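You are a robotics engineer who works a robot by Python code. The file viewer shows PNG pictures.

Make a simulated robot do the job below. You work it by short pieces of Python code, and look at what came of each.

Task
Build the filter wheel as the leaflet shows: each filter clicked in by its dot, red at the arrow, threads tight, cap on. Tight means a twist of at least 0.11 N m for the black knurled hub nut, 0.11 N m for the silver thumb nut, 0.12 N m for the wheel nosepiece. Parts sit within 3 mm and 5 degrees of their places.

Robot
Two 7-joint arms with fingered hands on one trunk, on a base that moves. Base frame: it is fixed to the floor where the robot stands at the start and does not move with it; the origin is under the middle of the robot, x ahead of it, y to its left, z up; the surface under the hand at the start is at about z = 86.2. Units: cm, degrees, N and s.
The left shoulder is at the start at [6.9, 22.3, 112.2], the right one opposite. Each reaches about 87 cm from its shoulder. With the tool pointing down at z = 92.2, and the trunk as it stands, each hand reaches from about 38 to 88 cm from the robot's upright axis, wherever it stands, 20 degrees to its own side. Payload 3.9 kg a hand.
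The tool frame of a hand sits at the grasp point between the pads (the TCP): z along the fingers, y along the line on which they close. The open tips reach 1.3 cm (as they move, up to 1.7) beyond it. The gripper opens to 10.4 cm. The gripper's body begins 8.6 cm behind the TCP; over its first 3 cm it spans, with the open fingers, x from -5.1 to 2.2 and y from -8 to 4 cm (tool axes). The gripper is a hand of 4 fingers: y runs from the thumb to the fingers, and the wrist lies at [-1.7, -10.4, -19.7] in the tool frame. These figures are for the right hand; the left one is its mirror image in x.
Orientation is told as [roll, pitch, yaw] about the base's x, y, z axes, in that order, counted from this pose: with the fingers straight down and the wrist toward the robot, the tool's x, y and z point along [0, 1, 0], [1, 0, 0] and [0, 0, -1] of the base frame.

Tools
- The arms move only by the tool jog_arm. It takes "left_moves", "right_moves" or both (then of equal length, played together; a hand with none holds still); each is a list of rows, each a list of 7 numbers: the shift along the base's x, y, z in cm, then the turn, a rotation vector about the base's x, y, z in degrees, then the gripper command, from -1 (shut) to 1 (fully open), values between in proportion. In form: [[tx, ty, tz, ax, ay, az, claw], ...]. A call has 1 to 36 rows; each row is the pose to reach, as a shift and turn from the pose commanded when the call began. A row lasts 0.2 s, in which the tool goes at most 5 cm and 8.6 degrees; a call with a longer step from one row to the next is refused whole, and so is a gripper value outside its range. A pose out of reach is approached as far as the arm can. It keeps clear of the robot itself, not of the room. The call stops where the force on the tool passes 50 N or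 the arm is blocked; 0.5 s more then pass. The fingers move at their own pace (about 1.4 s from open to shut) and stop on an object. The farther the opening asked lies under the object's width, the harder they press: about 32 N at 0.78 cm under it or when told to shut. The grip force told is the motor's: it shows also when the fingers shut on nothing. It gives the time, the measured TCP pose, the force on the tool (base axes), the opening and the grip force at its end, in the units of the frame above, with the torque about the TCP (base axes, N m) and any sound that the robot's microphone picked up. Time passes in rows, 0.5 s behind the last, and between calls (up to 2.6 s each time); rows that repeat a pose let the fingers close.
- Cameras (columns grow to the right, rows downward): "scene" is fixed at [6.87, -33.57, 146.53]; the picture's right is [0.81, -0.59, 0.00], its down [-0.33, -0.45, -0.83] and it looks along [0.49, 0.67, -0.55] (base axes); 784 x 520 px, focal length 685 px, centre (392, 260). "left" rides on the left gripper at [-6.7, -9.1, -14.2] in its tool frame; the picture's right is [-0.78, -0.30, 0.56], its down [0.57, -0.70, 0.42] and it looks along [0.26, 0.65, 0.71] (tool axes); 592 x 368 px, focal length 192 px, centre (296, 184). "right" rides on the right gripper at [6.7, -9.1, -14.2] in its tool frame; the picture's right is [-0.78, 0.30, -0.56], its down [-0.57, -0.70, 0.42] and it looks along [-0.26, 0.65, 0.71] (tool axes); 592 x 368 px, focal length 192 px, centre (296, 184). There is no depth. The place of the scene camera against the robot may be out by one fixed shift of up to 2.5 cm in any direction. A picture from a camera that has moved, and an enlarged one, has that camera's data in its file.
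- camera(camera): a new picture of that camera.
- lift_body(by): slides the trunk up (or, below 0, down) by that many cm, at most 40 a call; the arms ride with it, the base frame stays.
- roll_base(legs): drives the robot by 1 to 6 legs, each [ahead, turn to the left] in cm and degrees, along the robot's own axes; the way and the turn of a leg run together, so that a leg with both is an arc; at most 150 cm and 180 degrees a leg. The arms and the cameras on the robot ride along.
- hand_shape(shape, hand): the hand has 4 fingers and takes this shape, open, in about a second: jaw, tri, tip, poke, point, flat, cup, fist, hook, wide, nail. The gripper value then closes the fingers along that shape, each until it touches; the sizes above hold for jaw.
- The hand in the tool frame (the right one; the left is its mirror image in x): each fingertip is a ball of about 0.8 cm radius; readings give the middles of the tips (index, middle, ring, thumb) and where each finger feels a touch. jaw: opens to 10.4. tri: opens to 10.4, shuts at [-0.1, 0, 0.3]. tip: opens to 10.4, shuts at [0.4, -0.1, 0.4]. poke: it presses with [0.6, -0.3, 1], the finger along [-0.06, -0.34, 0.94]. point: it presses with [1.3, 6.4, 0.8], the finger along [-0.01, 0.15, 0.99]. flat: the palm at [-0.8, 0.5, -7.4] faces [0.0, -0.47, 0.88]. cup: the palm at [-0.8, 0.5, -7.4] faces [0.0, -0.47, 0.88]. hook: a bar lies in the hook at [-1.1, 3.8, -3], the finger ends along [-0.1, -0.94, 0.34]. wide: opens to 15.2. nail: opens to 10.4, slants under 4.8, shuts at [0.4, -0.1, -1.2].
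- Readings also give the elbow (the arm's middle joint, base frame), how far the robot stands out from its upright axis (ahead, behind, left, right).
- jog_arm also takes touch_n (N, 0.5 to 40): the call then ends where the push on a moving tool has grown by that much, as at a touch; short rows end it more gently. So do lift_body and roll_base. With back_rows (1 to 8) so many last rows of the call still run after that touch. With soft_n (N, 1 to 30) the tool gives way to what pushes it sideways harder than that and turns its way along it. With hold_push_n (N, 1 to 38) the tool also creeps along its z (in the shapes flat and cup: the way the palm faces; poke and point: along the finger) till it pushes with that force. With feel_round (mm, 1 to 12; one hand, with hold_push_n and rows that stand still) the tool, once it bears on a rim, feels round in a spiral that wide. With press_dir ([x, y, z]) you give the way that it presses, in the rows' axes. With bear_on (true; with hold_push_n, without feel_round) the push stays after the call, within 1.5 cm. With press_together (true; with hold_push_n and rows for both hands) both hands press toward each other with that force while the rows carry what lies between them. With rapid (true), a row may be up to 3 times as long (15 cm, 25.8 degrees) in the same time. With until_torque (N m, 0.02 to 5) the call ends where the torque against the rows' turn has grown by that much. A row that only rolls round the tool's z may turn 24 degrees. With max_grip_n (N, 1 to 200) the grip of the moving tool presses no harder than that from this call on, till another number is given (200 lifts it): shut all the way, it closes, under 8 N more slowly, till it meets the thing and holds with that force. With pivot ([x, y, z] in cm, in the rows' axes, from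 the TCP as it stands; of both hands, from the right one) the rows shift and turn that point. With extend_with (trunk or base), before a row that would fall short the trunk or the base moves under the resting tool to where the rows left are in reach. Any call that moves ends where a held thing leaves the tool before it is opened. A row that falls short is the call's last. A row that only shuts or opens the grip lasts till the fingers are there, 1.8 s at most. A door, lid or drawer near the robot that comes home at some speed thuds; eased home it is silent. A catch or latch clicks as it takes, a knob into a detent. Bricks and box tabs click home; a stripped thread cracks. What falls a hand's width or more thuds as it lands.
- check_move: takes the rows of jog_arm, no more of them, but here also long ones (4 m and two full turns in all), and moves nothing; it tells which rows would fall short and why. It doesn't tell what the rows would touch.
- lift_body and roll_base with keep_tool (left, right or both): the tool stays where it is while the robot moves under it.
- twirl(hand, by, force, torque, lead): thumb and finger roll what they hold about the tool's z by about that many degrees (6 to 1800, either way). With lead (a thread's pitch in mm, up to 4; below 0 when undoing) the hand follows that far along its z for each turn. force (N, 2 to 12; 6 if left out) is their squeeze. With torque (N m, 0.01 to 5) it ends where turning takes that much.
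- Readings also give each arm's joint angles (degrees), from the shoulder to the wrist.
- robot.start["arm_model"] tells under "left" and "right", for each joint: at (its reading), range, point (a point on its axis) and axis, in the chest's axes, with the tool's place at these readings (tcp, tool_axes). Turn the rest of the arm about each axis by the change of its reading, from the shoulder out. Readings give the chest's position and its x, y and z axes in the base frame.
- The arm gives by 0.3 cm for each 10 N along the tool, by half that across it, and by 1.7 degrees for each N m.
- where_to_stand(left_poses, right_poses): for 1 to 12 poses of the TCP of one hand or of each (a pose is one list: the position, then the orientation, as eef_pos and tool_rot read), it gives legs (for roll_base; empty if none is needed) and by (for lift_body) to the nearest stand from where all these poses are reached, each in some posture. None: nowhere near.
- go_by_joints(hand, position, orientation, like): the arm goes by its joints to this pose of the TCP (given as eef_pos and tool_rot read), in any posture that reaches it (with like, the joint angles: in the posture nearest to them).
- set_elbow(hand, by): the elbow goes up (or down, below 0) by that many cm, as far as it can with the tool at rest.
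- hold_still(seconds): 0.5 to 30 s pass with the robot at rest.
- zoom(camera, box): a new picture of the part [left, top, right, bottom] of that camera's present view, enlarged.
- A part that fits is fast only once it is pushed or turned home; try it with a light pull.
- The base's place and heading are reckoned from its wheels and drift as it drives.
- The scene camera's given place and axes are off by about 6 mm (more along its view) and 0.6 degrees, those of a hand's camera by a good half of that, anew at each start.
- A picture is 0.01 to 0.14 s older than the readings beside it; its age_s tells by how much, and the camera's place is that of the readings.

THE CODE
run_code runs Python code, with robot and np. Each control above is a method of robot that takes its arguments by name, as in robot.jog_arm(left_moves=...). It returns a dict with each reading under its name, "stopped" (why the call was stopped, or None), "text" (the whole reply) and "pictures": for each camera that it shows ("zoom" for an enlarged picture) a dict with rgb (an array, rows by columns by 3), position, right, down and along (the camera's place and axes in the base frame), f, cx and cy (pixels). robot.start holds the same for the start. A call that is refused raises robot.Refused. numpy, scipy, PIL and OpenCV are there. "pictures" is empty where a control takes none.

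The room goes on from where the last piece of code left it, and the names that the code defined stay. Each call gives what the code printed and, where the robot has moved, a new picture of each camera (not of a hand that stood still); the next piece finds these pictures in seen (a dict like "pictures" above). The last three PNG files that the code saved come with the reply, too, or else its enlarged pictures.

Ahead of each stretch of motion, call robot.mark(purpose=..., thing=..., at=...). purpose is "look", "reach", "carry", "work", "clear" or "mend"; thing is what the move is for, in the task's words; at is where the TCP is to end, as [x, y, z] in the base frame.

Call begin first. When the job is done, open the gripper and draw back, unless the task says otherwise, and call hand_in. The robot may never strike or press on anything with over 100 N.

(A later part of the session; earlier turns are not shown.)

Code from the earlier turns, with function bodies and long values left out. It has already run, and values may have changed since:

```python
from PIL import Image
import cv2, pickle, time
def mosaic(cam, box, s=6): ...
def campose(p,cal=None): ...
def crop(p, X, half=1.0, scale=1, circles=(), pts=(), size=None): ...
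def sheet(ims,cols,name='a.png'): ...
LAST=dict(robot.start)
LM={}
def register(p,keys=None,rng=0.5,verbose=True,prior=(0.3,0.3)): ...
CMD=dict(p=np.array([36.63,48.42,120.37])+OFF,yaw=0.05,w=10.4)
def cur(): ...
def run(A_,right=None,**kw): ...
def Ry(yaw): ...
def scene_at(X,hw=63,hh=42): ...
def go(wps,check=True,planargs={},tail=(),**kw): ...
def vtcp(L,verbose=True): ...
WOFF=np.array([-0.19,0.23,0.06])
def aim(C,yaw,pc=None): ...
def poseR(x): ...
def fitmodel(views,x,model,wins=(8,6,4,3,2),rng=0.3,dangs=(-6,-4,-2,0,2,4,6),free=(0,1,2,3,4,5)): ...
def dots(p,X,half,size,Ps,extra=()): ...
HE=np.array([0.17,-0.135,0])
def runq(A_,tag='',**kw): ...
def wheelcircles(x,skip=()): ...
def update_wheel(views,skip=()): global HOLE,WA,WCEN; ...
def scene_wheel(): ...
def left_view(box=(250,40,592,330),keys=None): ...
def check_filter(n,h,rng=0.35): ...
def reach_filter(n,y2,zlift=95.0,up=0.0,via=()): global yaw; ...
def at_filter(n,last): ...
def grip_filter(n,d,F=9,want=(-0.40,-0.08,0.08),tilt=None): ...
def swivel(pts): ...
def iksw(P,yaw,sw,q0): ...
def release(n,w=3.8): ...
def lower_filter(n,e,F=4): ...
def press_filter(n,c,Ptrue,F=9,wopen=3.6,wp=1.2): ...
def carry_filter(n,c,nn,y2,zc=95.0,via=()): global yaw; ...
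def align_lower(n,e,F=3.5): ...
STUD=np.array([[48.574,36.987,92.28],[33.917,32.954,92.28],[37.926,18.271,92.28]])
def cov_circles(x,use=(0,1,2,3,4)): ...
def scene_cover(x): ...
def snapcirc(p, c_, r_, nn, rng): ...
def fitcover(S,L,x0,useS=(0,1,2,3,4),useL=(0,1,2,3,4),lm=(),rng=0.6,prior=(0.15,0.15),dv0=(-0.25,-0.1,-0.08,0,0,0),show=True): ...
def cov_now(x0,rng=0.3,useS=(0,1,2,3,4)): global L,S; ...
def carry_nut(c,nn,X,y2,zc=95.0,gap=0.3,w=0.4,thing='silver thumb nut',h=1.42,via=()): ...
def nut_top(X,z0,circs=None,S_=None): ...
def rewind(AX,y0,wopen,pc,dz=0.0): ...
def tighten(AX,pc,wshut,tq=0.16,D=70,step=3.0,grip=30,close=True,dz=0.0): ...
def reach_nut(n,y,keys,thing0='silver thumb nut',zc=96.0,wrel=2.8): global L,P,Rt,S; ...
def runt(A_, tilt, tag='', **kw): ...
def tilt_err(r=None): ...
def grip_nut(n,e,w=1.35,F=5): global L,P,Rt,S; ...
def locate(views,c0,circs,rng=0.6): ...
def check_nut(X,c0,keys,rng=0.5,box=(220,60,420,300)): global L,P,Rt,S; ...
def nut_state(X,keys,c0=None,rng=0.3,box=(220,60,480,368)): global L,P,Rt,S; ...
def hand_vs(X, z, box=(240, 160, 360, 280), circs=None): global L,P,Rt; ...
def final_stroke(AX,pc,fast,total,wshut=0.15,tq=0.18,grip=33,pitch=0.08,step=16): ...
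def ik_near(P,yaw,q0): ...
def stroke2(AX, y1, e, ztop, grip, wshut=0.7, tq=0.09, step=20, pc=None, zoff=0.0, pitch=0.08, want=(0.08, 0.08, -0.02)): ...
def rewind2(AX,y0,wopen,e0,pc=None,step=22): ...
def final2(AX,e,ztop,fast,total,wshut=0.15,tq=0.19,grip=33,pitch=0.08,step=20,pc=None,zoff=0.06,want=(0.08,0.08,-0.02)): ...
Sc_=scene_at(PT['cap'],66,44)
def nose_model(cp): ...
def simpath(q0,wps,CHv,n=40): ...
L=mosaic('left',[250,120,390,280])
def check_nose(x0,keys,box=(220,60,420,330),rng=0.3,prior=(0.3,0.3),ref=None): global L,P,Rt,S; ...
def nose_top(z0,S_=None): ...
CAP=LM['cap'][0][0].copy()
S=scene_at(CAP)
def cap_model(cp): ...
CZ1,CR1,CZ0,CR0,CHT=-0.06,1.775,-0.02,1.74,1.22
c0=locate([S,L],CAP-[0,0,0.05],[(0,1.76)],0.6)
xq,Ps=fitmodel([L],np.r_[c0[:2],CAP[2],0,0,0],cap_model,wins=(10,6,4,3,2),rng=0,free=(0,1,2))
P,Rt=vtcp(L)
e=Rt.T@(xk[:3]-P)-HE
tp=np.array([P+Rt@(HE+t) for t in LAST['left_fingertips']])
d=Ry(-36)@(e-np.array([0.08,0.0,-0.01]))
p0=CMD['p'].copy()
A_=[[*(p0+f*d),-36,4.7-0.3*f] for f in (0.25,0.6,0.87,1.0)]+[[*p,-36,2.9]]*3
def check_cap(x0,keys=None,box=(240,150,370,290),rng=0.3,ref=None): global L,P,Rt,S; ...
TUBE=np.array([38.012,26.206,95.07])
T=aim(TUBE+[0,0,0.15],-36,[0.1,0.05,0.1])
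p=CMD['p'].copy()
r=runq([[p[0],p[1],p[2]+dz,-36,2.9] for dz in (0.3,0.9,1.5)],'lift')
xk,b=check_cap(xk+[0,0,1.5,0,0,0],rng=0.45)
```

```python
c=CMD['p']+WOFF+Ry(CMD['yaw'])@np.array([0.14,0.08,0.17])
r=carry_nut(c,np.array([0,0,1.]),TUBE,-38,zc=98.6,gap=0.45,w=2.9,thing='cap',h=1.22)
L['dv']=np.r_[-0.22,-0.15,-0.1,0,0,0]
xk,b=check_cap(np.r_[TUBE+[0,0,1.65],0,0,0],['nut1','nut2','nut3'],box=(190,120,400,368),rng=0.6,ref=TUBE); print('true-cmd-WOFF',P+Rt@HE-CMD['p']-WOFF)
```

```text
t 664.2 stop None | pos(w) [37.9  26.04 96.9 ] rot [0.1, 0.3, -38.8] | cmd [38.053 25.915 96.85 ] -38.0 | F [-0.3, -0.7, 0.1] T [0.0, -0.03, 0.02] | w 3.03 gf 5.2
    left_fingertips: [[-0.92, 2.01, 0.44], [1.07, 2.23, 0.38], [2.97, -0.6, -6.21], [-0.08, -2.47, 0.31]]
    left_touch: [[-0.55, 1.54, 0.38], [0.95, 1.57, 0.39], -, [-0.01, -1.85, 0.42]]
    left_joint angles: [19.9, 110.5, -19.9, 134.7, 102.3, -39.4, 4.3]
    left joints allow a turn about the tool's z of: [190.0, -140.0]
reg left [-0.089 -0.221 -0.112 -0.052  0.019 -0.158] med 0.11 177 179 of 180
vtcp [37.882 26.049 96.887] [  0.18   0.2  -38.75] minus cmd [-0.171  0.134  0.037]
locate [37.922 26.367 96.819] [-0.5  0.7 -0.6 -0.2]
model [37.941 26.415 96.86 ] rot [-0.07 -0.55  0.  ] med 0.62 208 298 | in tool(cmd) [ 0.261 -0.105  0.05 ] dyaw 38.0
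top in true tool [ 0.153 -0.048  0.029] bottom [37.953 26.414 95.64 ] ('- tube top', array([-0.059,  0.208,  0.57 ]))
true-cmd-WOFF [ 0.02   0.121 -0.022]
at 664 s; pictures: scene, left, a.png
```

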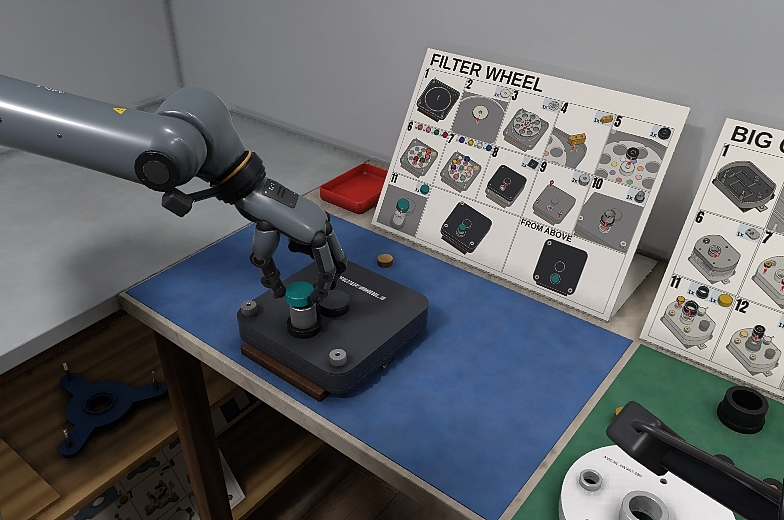

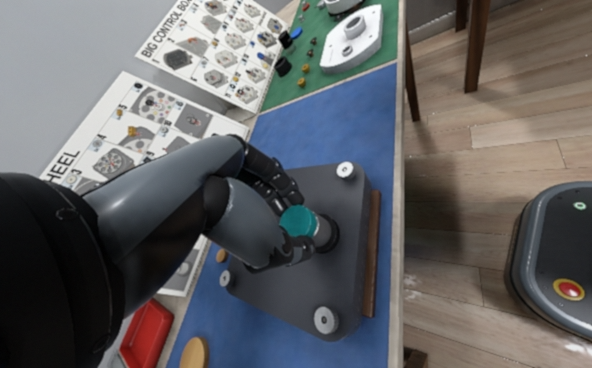

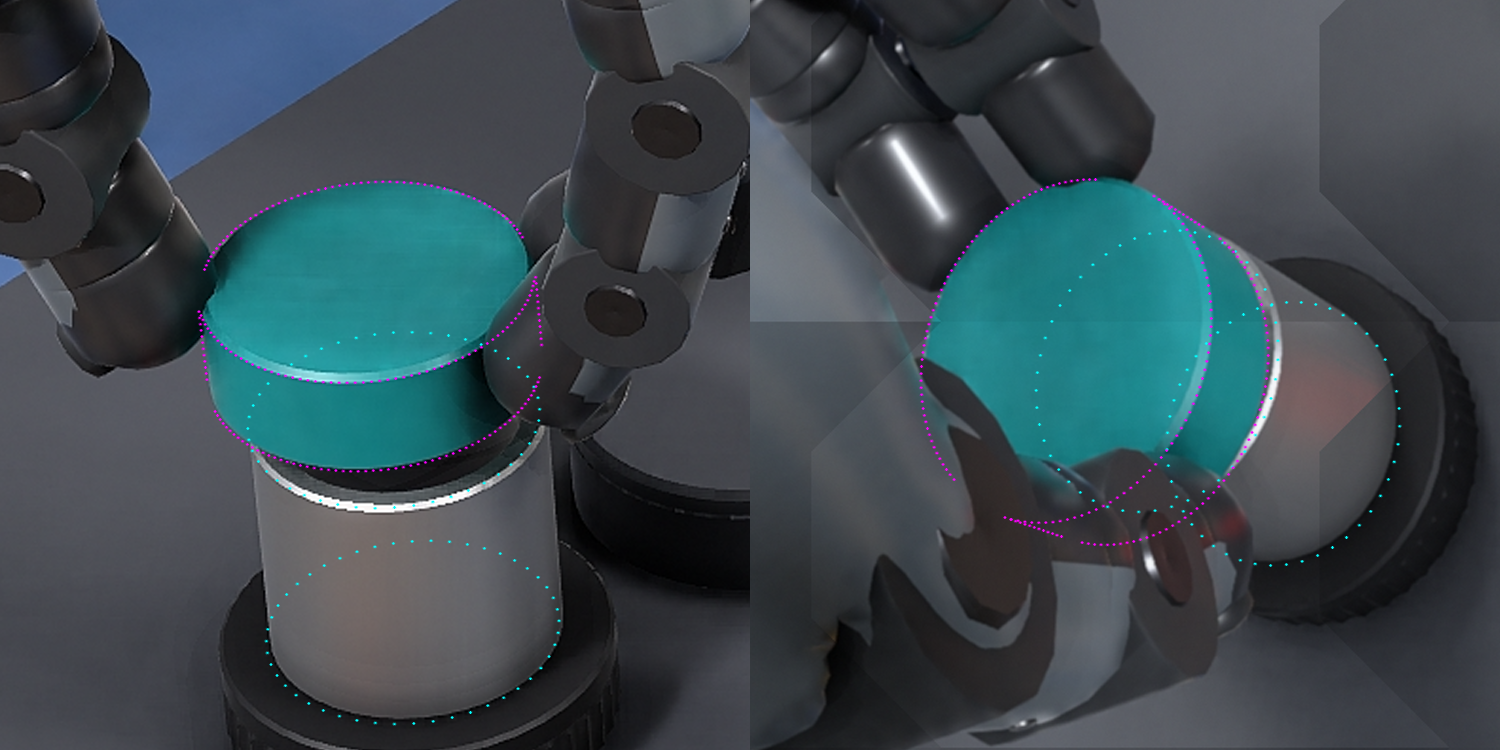

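```python
TUBE=np.array([38.055,26.19,95.07]); er=b-TUBE; y=CMD['yaw']
d=np.r_[-0.78*er[:2],-(er[2]-0.22)]; p=CMD['p']+d
r=run([[*(CMD['p']+0.6*d),y,2.9],[*p,y,2.9]])
xk,b=check_cap(xk+np.r_[d,0,0,0],['nut1','nut2','nut3'],box=(190,120,400,368),rng=0.3,ref=TUBE)
```

```text
t 664.8 stop None | pos(w) [38.07 25.87 96.55] rot [0.0, 0.3, -38.7] | cmd [38.133 25.74  96.5  ] -38.0 | F [0.2, -0.9, 0.7] T [0.0, -0.01, 0.03] | w 3.03 gf 4.8
    left_fingertips: [[-0.92, 2.01, 0.44], [1.07, 2.23, 0.38], [2.97, -0.6, -6.21], [-0.08, -2.47, 0.31]]
    left_touch: [[-0.62, 1.64, 0.39], [0.86, 1.57, 0.4], -, [-0.02, -1.72, 0.33]]
    left_joint angles: [19.7, 109.0, -20.1, 134.7, 100.2, -40.0, 5.4]
    left joints allow a turn about the tool's z of: [190.0, -140.0]
reg left [-0.22  -0.219 -0.162  0.038  0.068 -0.114] med 0.14 180 180 of 180
vtcp [37.979 25.837 96.448] [  0.13   0.22 -38.74] minus cmd [-0.153  0.097 -0.052]
locate [38.001 26.196 96.401] [-0.5  0.8 -0.7 -0.2]
model [38.044 26.195 96.446] rot [-0.27 -0.83  0.  ] med 0.57 190 299 | in tool(cmd) [ 0.24  -0.059  0.114] dyaw 38.0
top in true tool [ 0.15  -0.039  0.004] bottom [38.061 26.19  95.226] ('- tube top', array([ 0.006, -0.   ,  0.156]))
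at 665 s; pictures: scene, left, a.png
```

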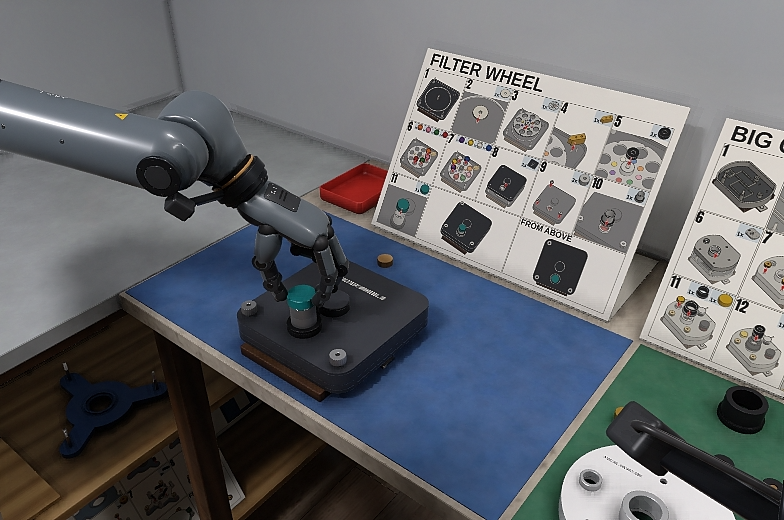

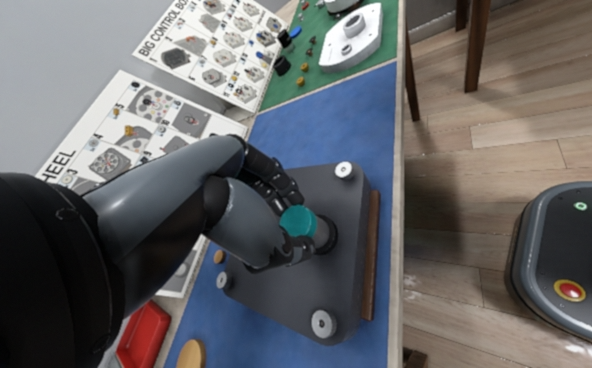

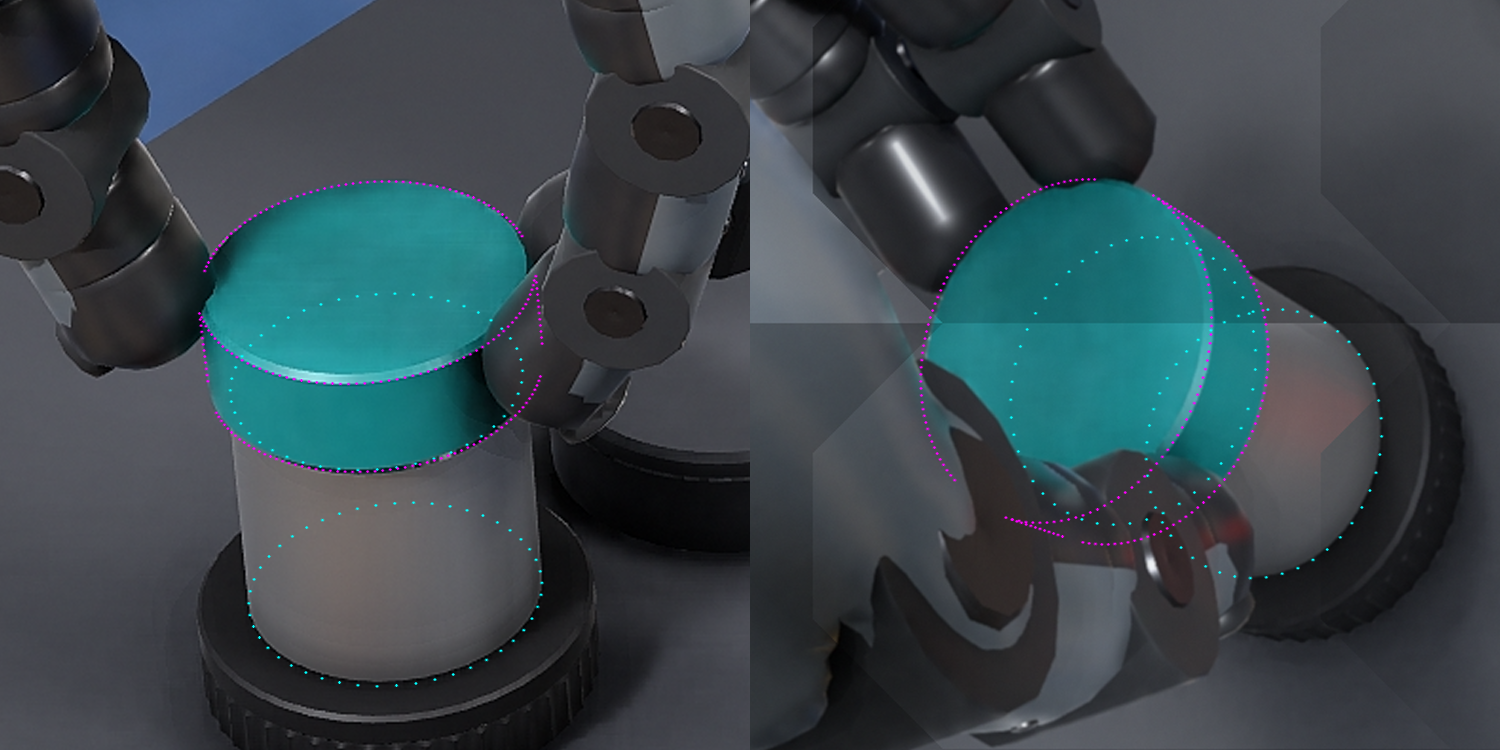

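```python
p=CMD['p'].copy(); y=CMD['yaw']; z0=LAST['left_eef_pos'][2]
r=run([[p[0],p[1],p[2]-dz,y,2.9] for dz in (0.08,0.2,0.34,0.5,0.66,0.82,0.98,1.12,1.25)],touch_n=3.0)
dz=r['left_eef_pos'][2]-z0
xk,b=check_cap(xk+[0,0,dz*0.9,0,0,0],['nut1','nut2','nut3'],box=(190,120,400,368),rng=0.45,ref=TUBE); print('true',P+Rt@HE)
```

```text
!! CMD uncertain
t 666.3 stop stopped in row 5 (left hand): the force on the tool changed by as much as was asked; the commanded pose now lies on the row's line, as far along as the tool got | pos(w) [38.14 25.83 96.21] rot [0.1, 0.3, -38.7] | cmd [38.133 25.74  95.25 ] -38.0 | F [-0.9, 0.9, 1.2] T [-0.04, 0.03, 0.01] | w 3.04 gf 4.7
    left_fingertips: [[-0.92, 2.01, 0.44], [1.07, 2.23, 0.38], [2.99, -0.56, -6.18], [0.07, -2.43, 0.34]]
    left_touch: [[-0.58, 1.59, 0.35], [0.87, 1.52, 0.26], -, [0.1, -1.8, 0.27]]
    left_joint angles: [19.6, 108.0, -20.4, 134.6, 98.9, -40.5, 5.9]
    left joints allow a turn about the tool's z of: [190.0, -140.0]
    stopped in row 5 (left hand): the force on the tool changed by as much as was asked; the commanded pose now lies on the row's line, as far along as the tool got
reg left [-0.291 -0.211 -0.152 -0.028  0.02  -0.072] med 0.13 176 179 of 180
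vtcp [38.08  25.822 96.189] [  0.2    0.27 -38.71] minus cmd [-0.053  0.081  0.939]
locate [38.087 26.21  96.16 ] [-0.7  1.1 -1.  -0.3]
model [38.134 26.214 96.229] rot [-0.88  2.38  0.  ] med 0.9 183 305 | in tool(cmd) [ 0.309  0.001 -0.919] dyaw 38.0
top in true tool [ 0.17  -0.068 -0.037] bottom [38.083 26.195 95.01 ] ('- tube top', array([ 0.028,  0.005, -0.06 ]))
true [38.081 26.039 96.19 ]
at 666 s; pictures: scene, a.png
```

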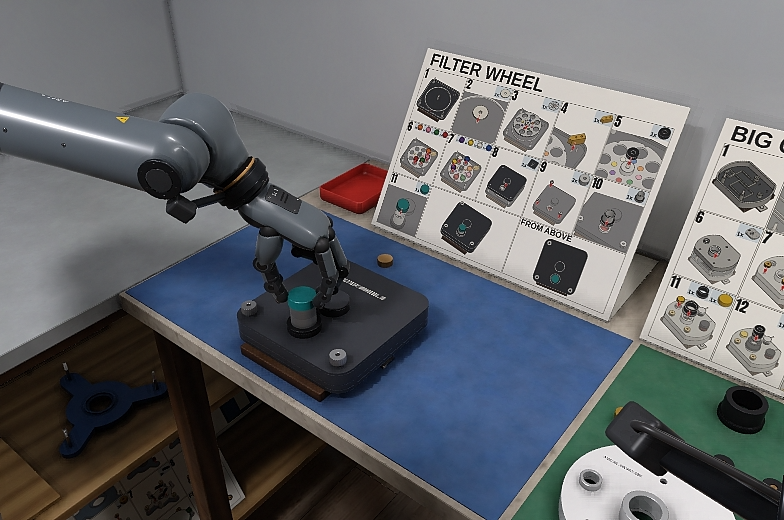

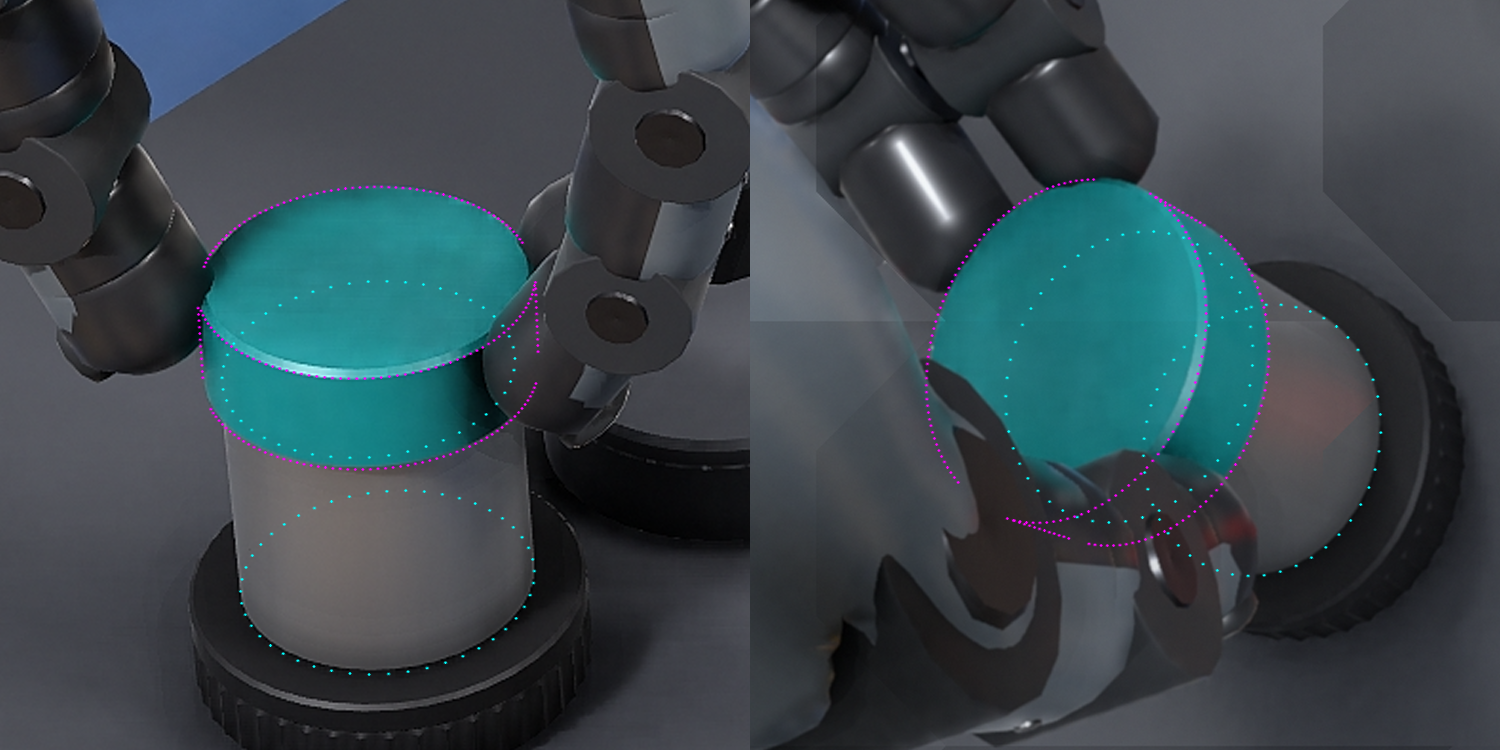

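```python
CMD['p'][2]=96.2; p=CMD['p']+[-0.07,-0.025,0]; y=CMD['yaw']; z0=LAST['left_eef_pos'][2]
r=run([[p[0],p[1],p[2]-dz,y,2.9] for dz in (-0.03,0.03,0.15,0.3,0.46,0.62,0.78,0.92,1.04)],touch_n=3.5)
dz=r['left_eef_pos'][2]-z0
xk,b=check_cap(np.r_[TUBE[:2],xk[2]+dz*0.9,0,0,0],['nut1','nut2','nut3'],box=(190,120,400,368),rng=0.45,ref=TUBE); print('true',P+Rt@HE)
```

```text
t 668.6 stop None | pos(w) [37.99 25.59 95.27] rot [0.1, 0.3, -38.7] | cmd [38.063 25.715 95.16 ] -38.0 | F [-0.7, -0.3, 0.9] T [-0.05, 0.03, 0.0] | w 3.02 gf 4.0
    left_fingertips: [[-0.92, 2.01, 0.44], [1.09, 2.32, 0.28], [3.03, -0.69, -5.5], [-0.04, -2.6, 0.27]]
    left_touch: [[-0.56, 1.51, 0.45], [0.87, 1.62, 0.29], -, [0.04, -1.81, 0.28]]
    left_joint angles: [18.8, 107.2, -21.3, 134.9, 96.4, -39.7, 6.7]
    left joints allow a turn about the tool's z of: [190.0, -140.0]
reg left [-0.264 -0.277 -0.058 -0.032 -0.029 -0.048] med 0.14 176 179 of 180
vtcp [37.998 25.75  95.195] [  0.16   0.23 -38.72] minus cmd [-0.065  0.035  0.035]
locate [38.04  26.145 95.322] [-0.5  0.8 -0.7 -0.2]
model [38.06  26.167 95.366] rot [-0.13  0.29  0.  ] med 0.64 220 317 | in tool(cmd) [ 0.29   0.011 -0.146] dyaw 38.0
top in true tool [ 0.194 -0.078 -0.169] bottom [38.054 26.164 94.146] ('- tube top', array([-0.001, -0.026, -0.924]))
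true [37.999 25.967 95.196]
at 669 s; pictures: scene, left, a.png
```

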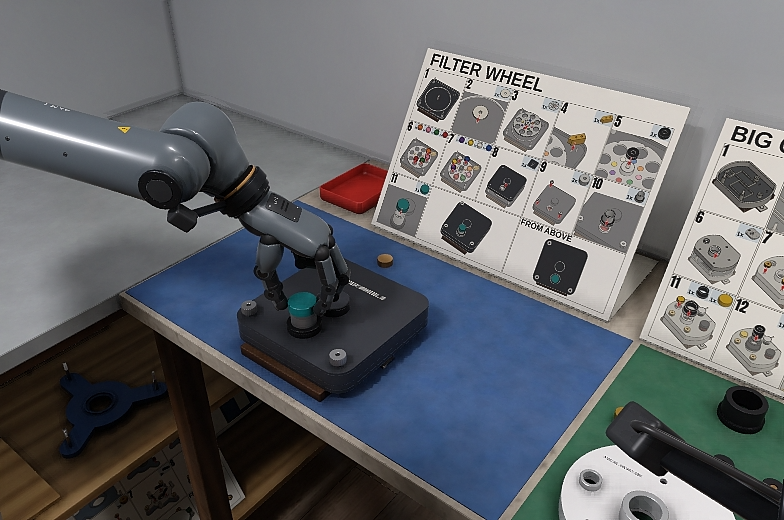

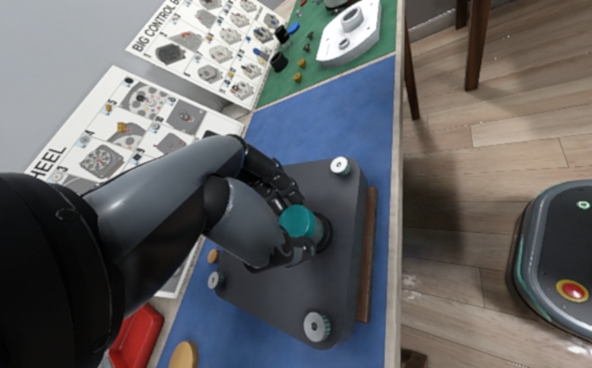

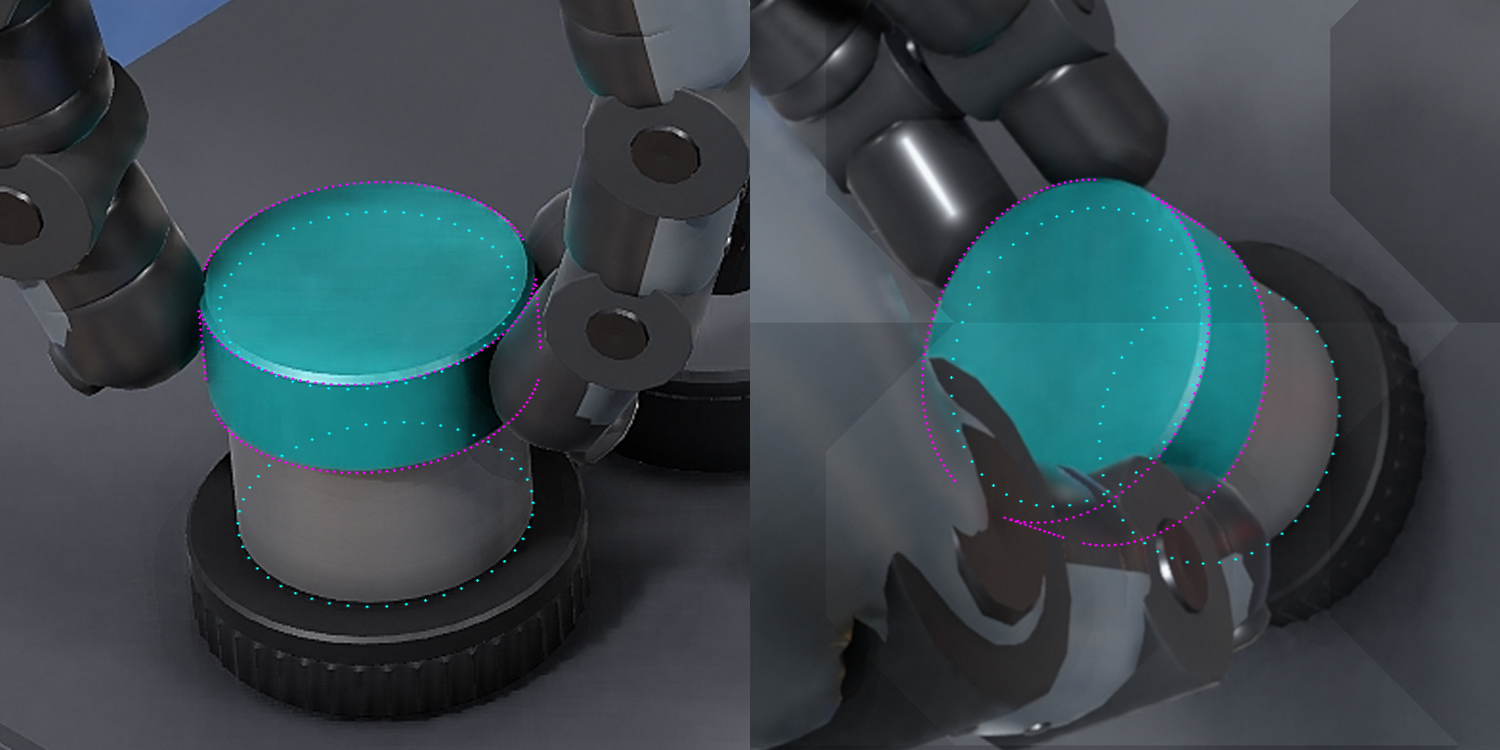

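```python
Sa=scene_at(TUBE,66,44)
y=CMD['yaw']; p=CMD['p'].copy(); Pt=P+Rt@HE
robot.mark(purpose='work',thing='cap',at=[float(p[0]),float(p[1]),96.4])
T=p+(np.array([xk[0],xk[1],xk[2]+1.3+0.28])-Ry(y)@np.array([0.1,0.28,0])-Pt)
runq([[*p,y,4.0],[p[0],p[1],p[2]+0.8,y,4.0],[*T,y,3.0],[*T,y,0.4]],'over')
r=run([[T[0],T[1],T[2]-dz,y,0.4] for dz in np.arange(0.15,1.7,0.15)],touch_n=14)
if r['stopped']: CMD['p'][2]=r['left_eef_pos'][2]-0.06-0.03*r['left_ft_force'][2]
Sb=scene_at(TUBE,66,44)
sheet([crop(p_,TUBE-[0,0,0.8],3.4,size=700,circles=[(xk[:3]-[0,0,CHT],1.775)]) for p_ in (Sa,Sb)],2)
```

```text
over t 671.9 | stop None | rot [0.1, 0.3, -38.7] F [0.1, 0.4, 0.0] T [-0.02, -0.01, -0.02] w 0.55 gf 0.0 q [19.7, 110.4, -19.7, 134.6, 102.2, -39.6, 4.3] []
!! CMD uncertain
t 674.5 stop stopped in row 10 (left hand): the force on the tool changed by as much as was asked; the commanded pose now lies on the row's line, as far along as the tool got | pos(w) [37.99 26.15 96.48] rot [0.4, -0.1, -38.7] | cmd [37.842 26.008 95.26 ] -38.0 | F [0.2, 0.8, 2.1] T [0.05, 0.03, -0.04] | w 0.45 gf 0.1
    left_fingertips: [[-0.75, 1.07, 0.42], [1.07, 0.92, 0.4], [2.94, -0.68, -5.38], [0.0, -1.05, 0.25]]
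    left_touch: [[-1.23, 1.08, 1.35], -, -, [-0.3, -1.35, 1.28]]
    left_joint angles: [19.0, 110.8, -20.2, 135.0, 101.1, -37.9, 4.6]
    left joints allow a turn about the tool's z of: [190.0, -140.0]
    heard: snap
    stopped in row 10 (left hand): the force on the tool changed by as much as was asked; the commanded pose now lies on the row's line, as far along as the tool got
at 674 s; pictures: scene, left, a.png
```

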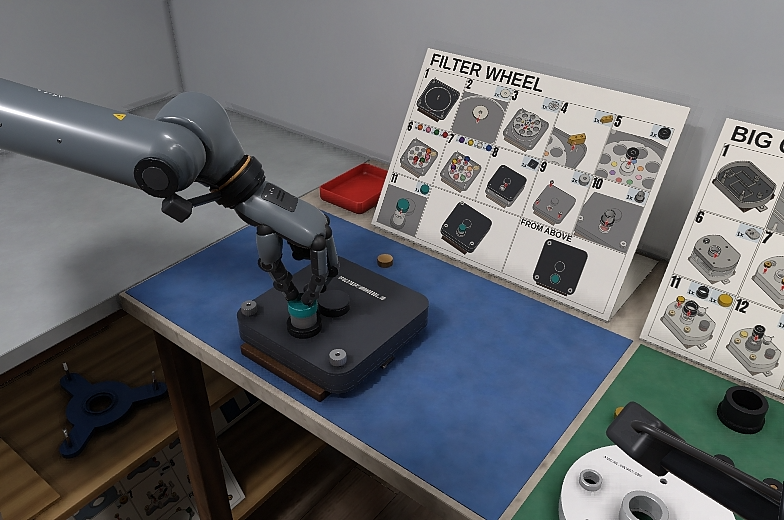

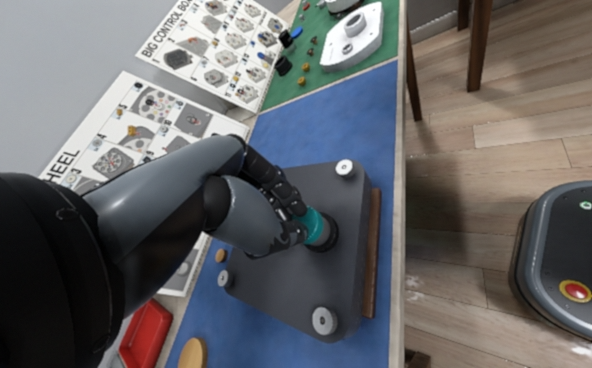

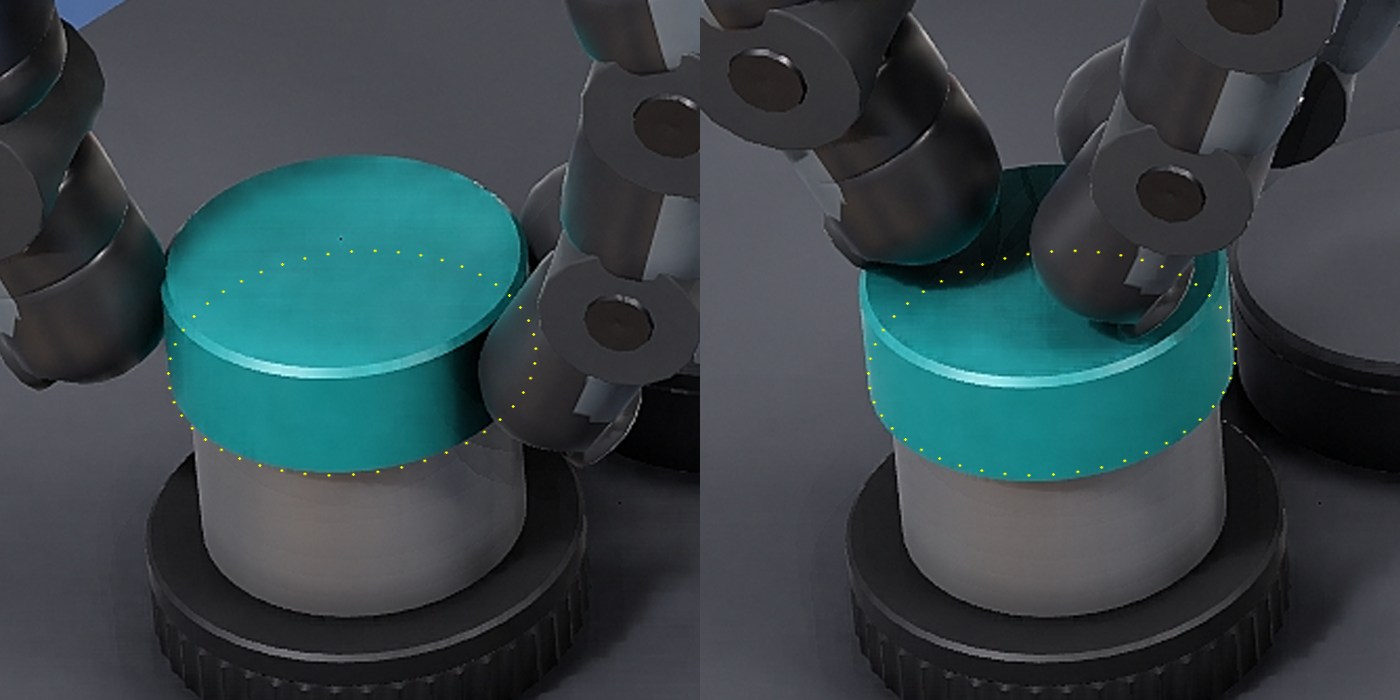

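```python
p=CMD['p'].copy(); y=CMD['yaw']; Tend=[33.0,40.0,108.0]
robot.mark(purpose='clear',thing='filter wheel',at=Tend)
r=go([[p[0],p[1],101.5,y,2.5],[*Tend,y,10.4]],planargs=dict(rad=3,vmax=3.0,acc=0.9,vend=0.7),tail=[[*Tend,y,10.4]])
big=mosaic('scene',[215,225,455,410],s=6); big['dv']=np.array([.01,.01,.005,0,.007,0]); Image.fromarray(big['rgb']).save('b.png')
xf,Ps=fitmodel([big],np.r_[TUBE[:2],95.26,0,0,0],cap_model,wins=(6,4,3,2),rng=0,free=(2,3,4))
for X_,z_ in ((STUD[2],92.39),(STUD[1],92.39),(STUD[0],92.39)): nut_top(X_,z_,S_=big)
Lf=mosaic('left',[230,40,500,260],s=5); Image.fromarray(Lf['rgb']).save('a.png')
```

```text
t 677.4 stop None | pos(w) [ 33.08  40.07 108.03] rot [0.2, -0.1, -38.7] | cmd [ 33.  40. 108.] -38.0 | F [-0.3, 0.6, -1.0] T [0.01, 0.03, -0.02] | w 10.12 gf 0.1
    left_fingertips: [[-1.17, 5.77, 0.32], [1.06, 5.99, 0.4], [2.94, -0.68, -5.38], [0.02, -5.98, 0.09]]
    left_joint angles: [53.9, 133.4, -47.9, 120.3, 145.3, -55.4, -36.6]
    left joints allow a turn about the tool's z of: [90.0, -190.0]
model [38.055 26.19  95.258] rot [-0.33  0.19  0.  ] med 0.37 184 204 | in tool(cmd) [-7.835 12.777 12.802] dyaw 38.0
   top z 92.407 side -0.01 144 178
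   top z 92.387 side 0.001 141 175
   top z 92.387 side -0.02 137 174
at 677 s; pictures: scene, left, b.png, a.png
```

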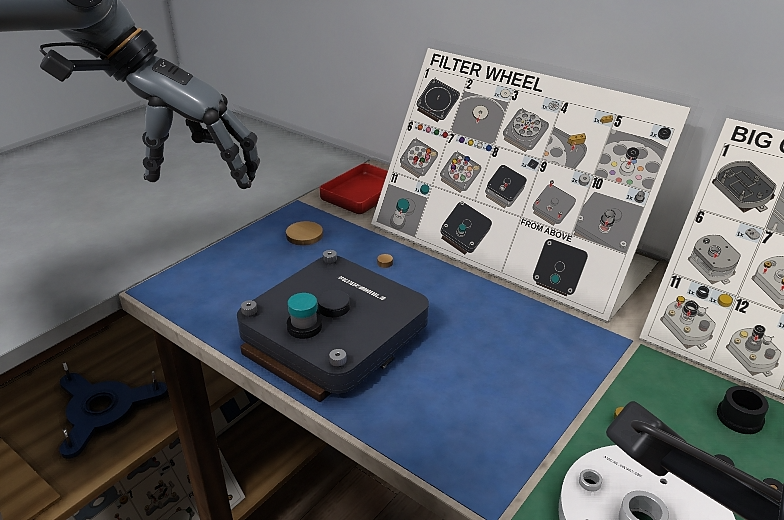

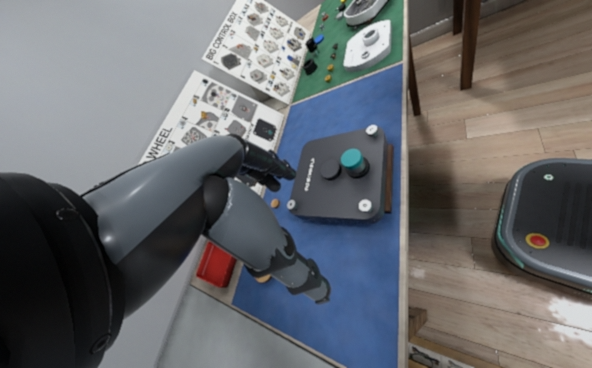

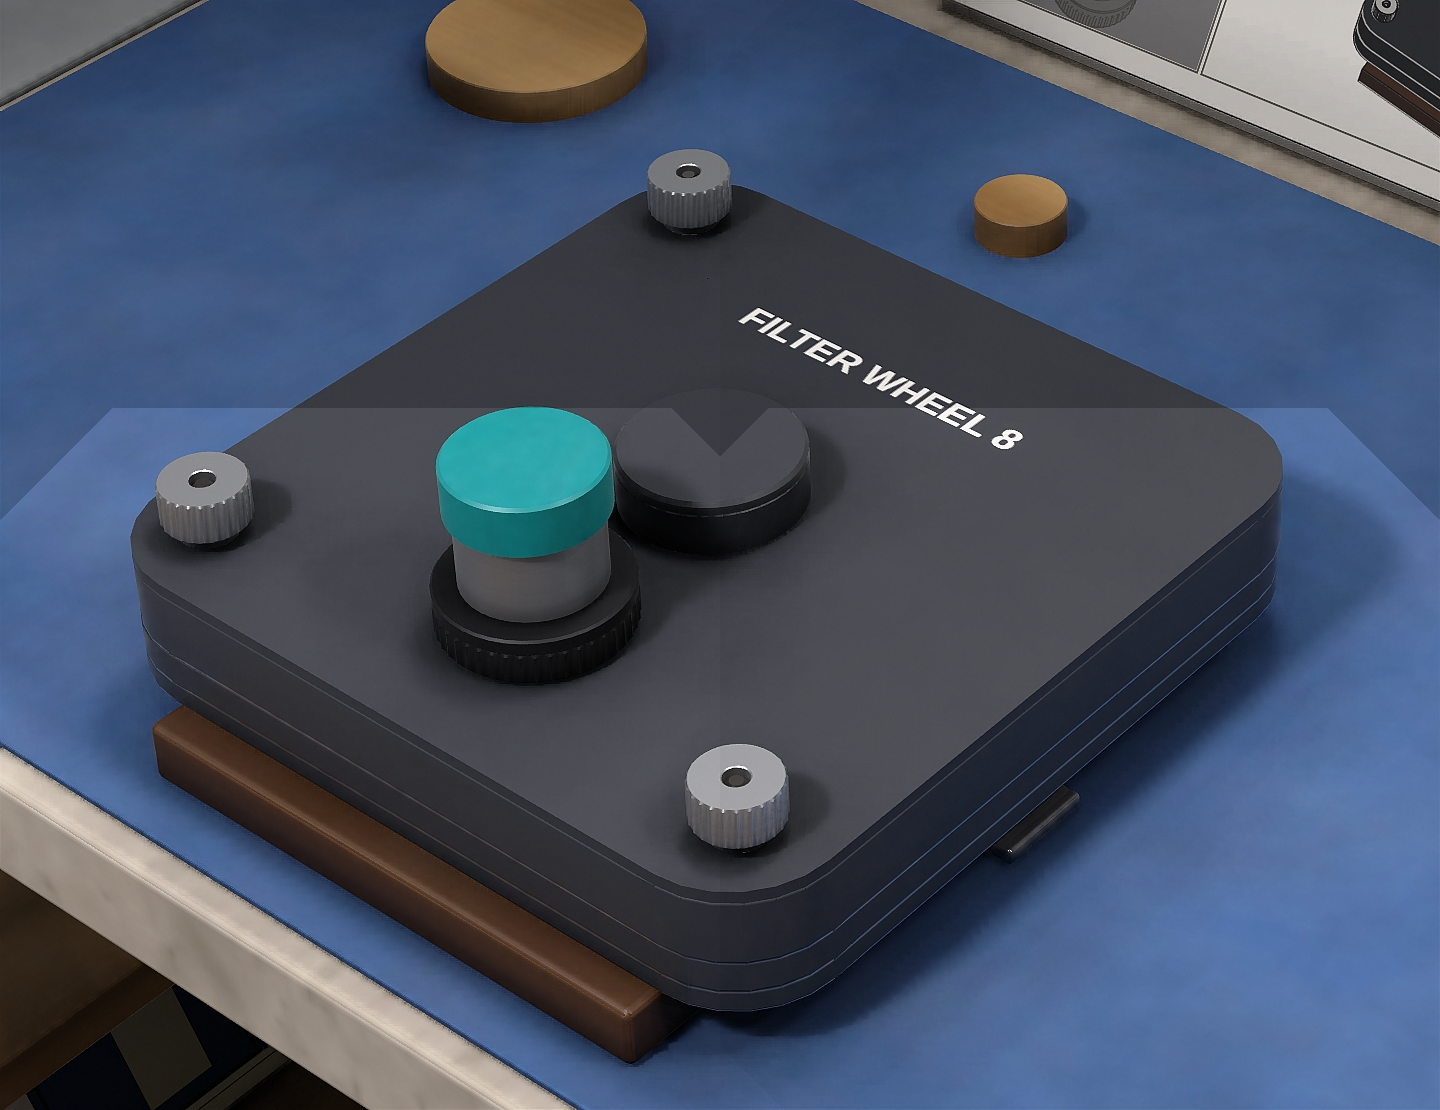

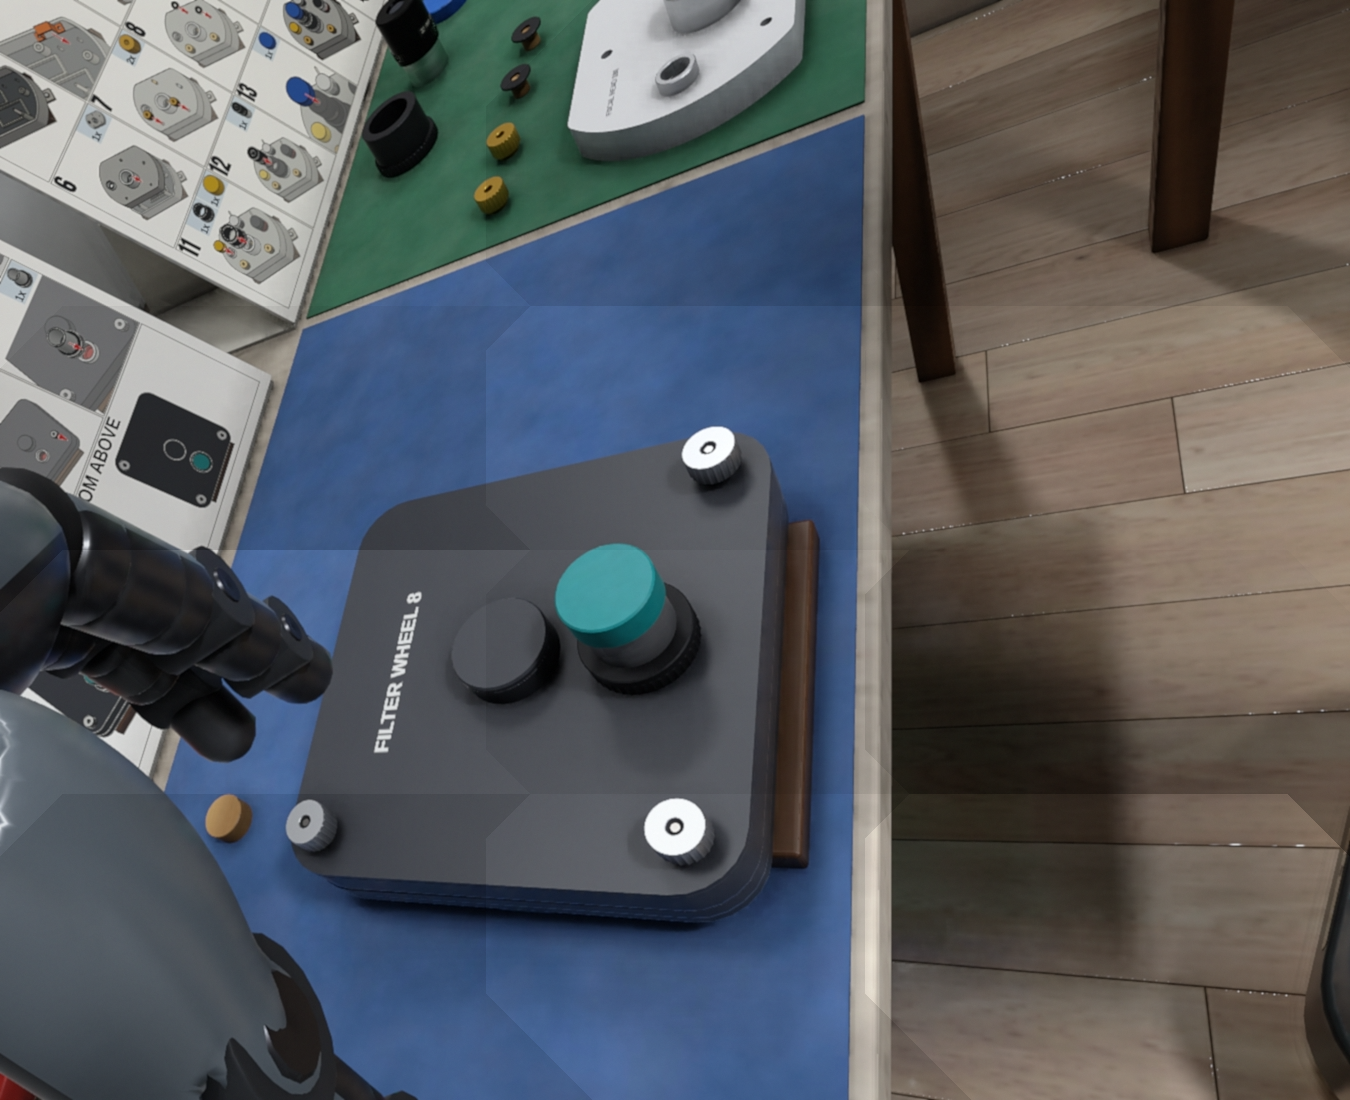

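```python
a0=robot.start['pictures']['scene']['rgb']; a1=robot.camera(camera='scene')['pictures']['scene']['rgb']
df=np.clip(np.abs(cv2.GaussianBlur(a0,(3,3),0).astype(int)-cv2.GaussianBlur(a1,(3,3),0).astype(int))*3,0,255).astype(np.uint8)
sheet([a0,a1,df],2)
```

```text
at 677 s; pictures: a.png
```

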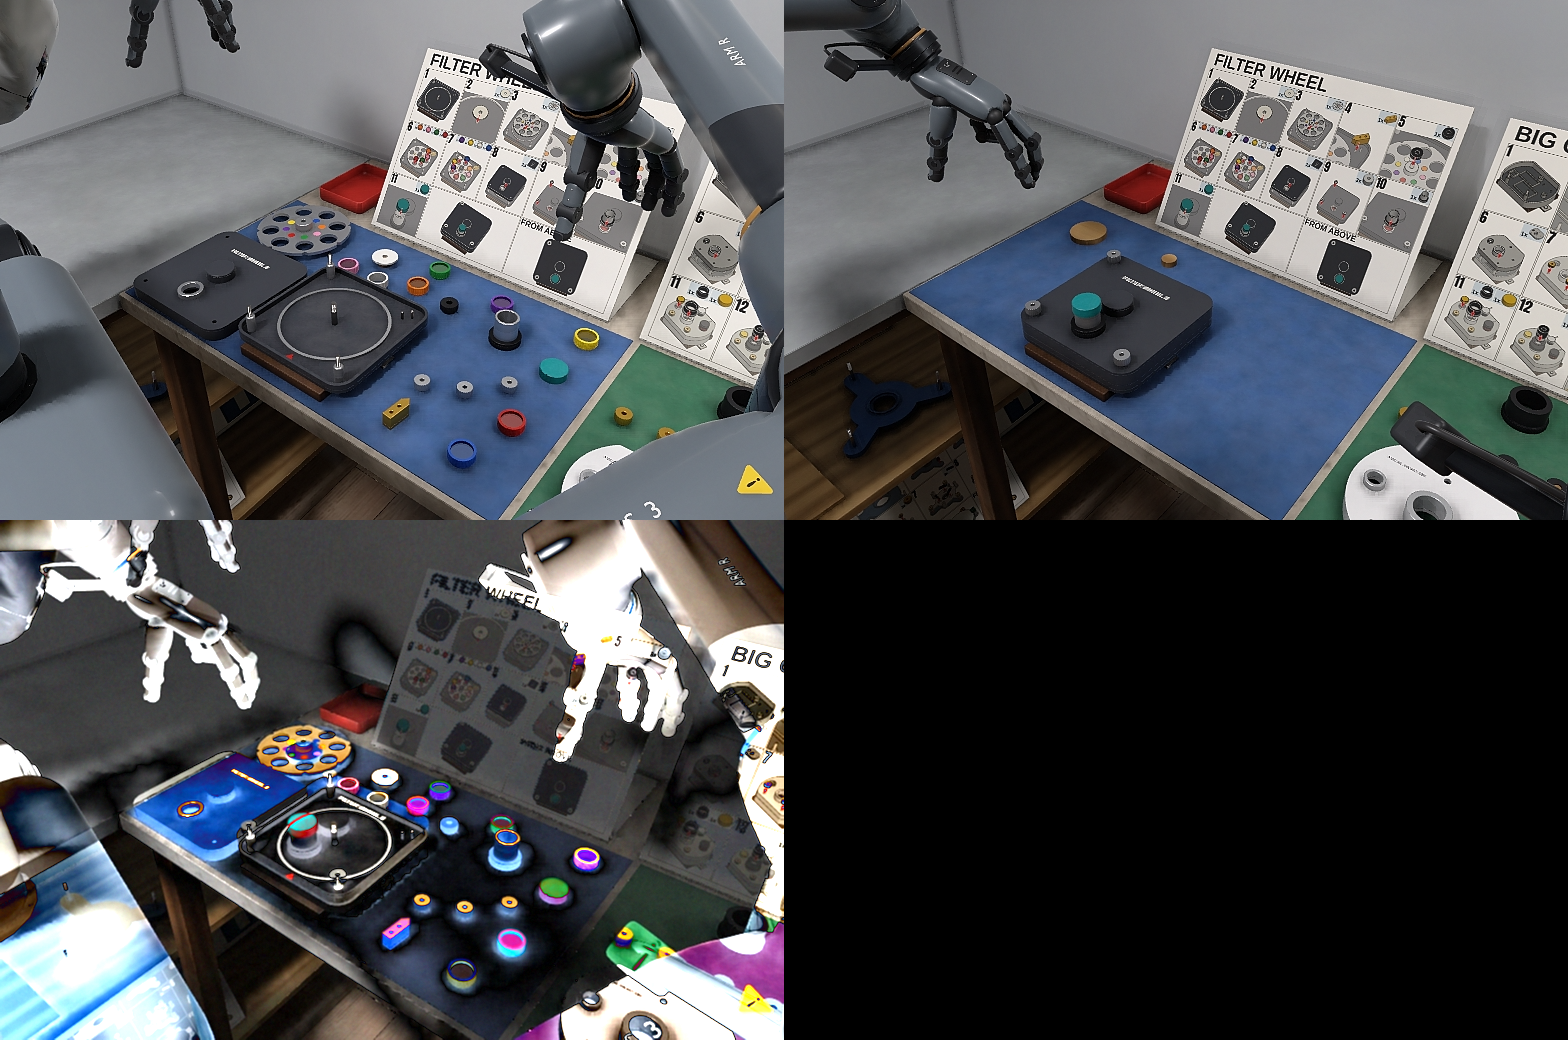

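Request:
hand_in()

```text
Handed in.
```

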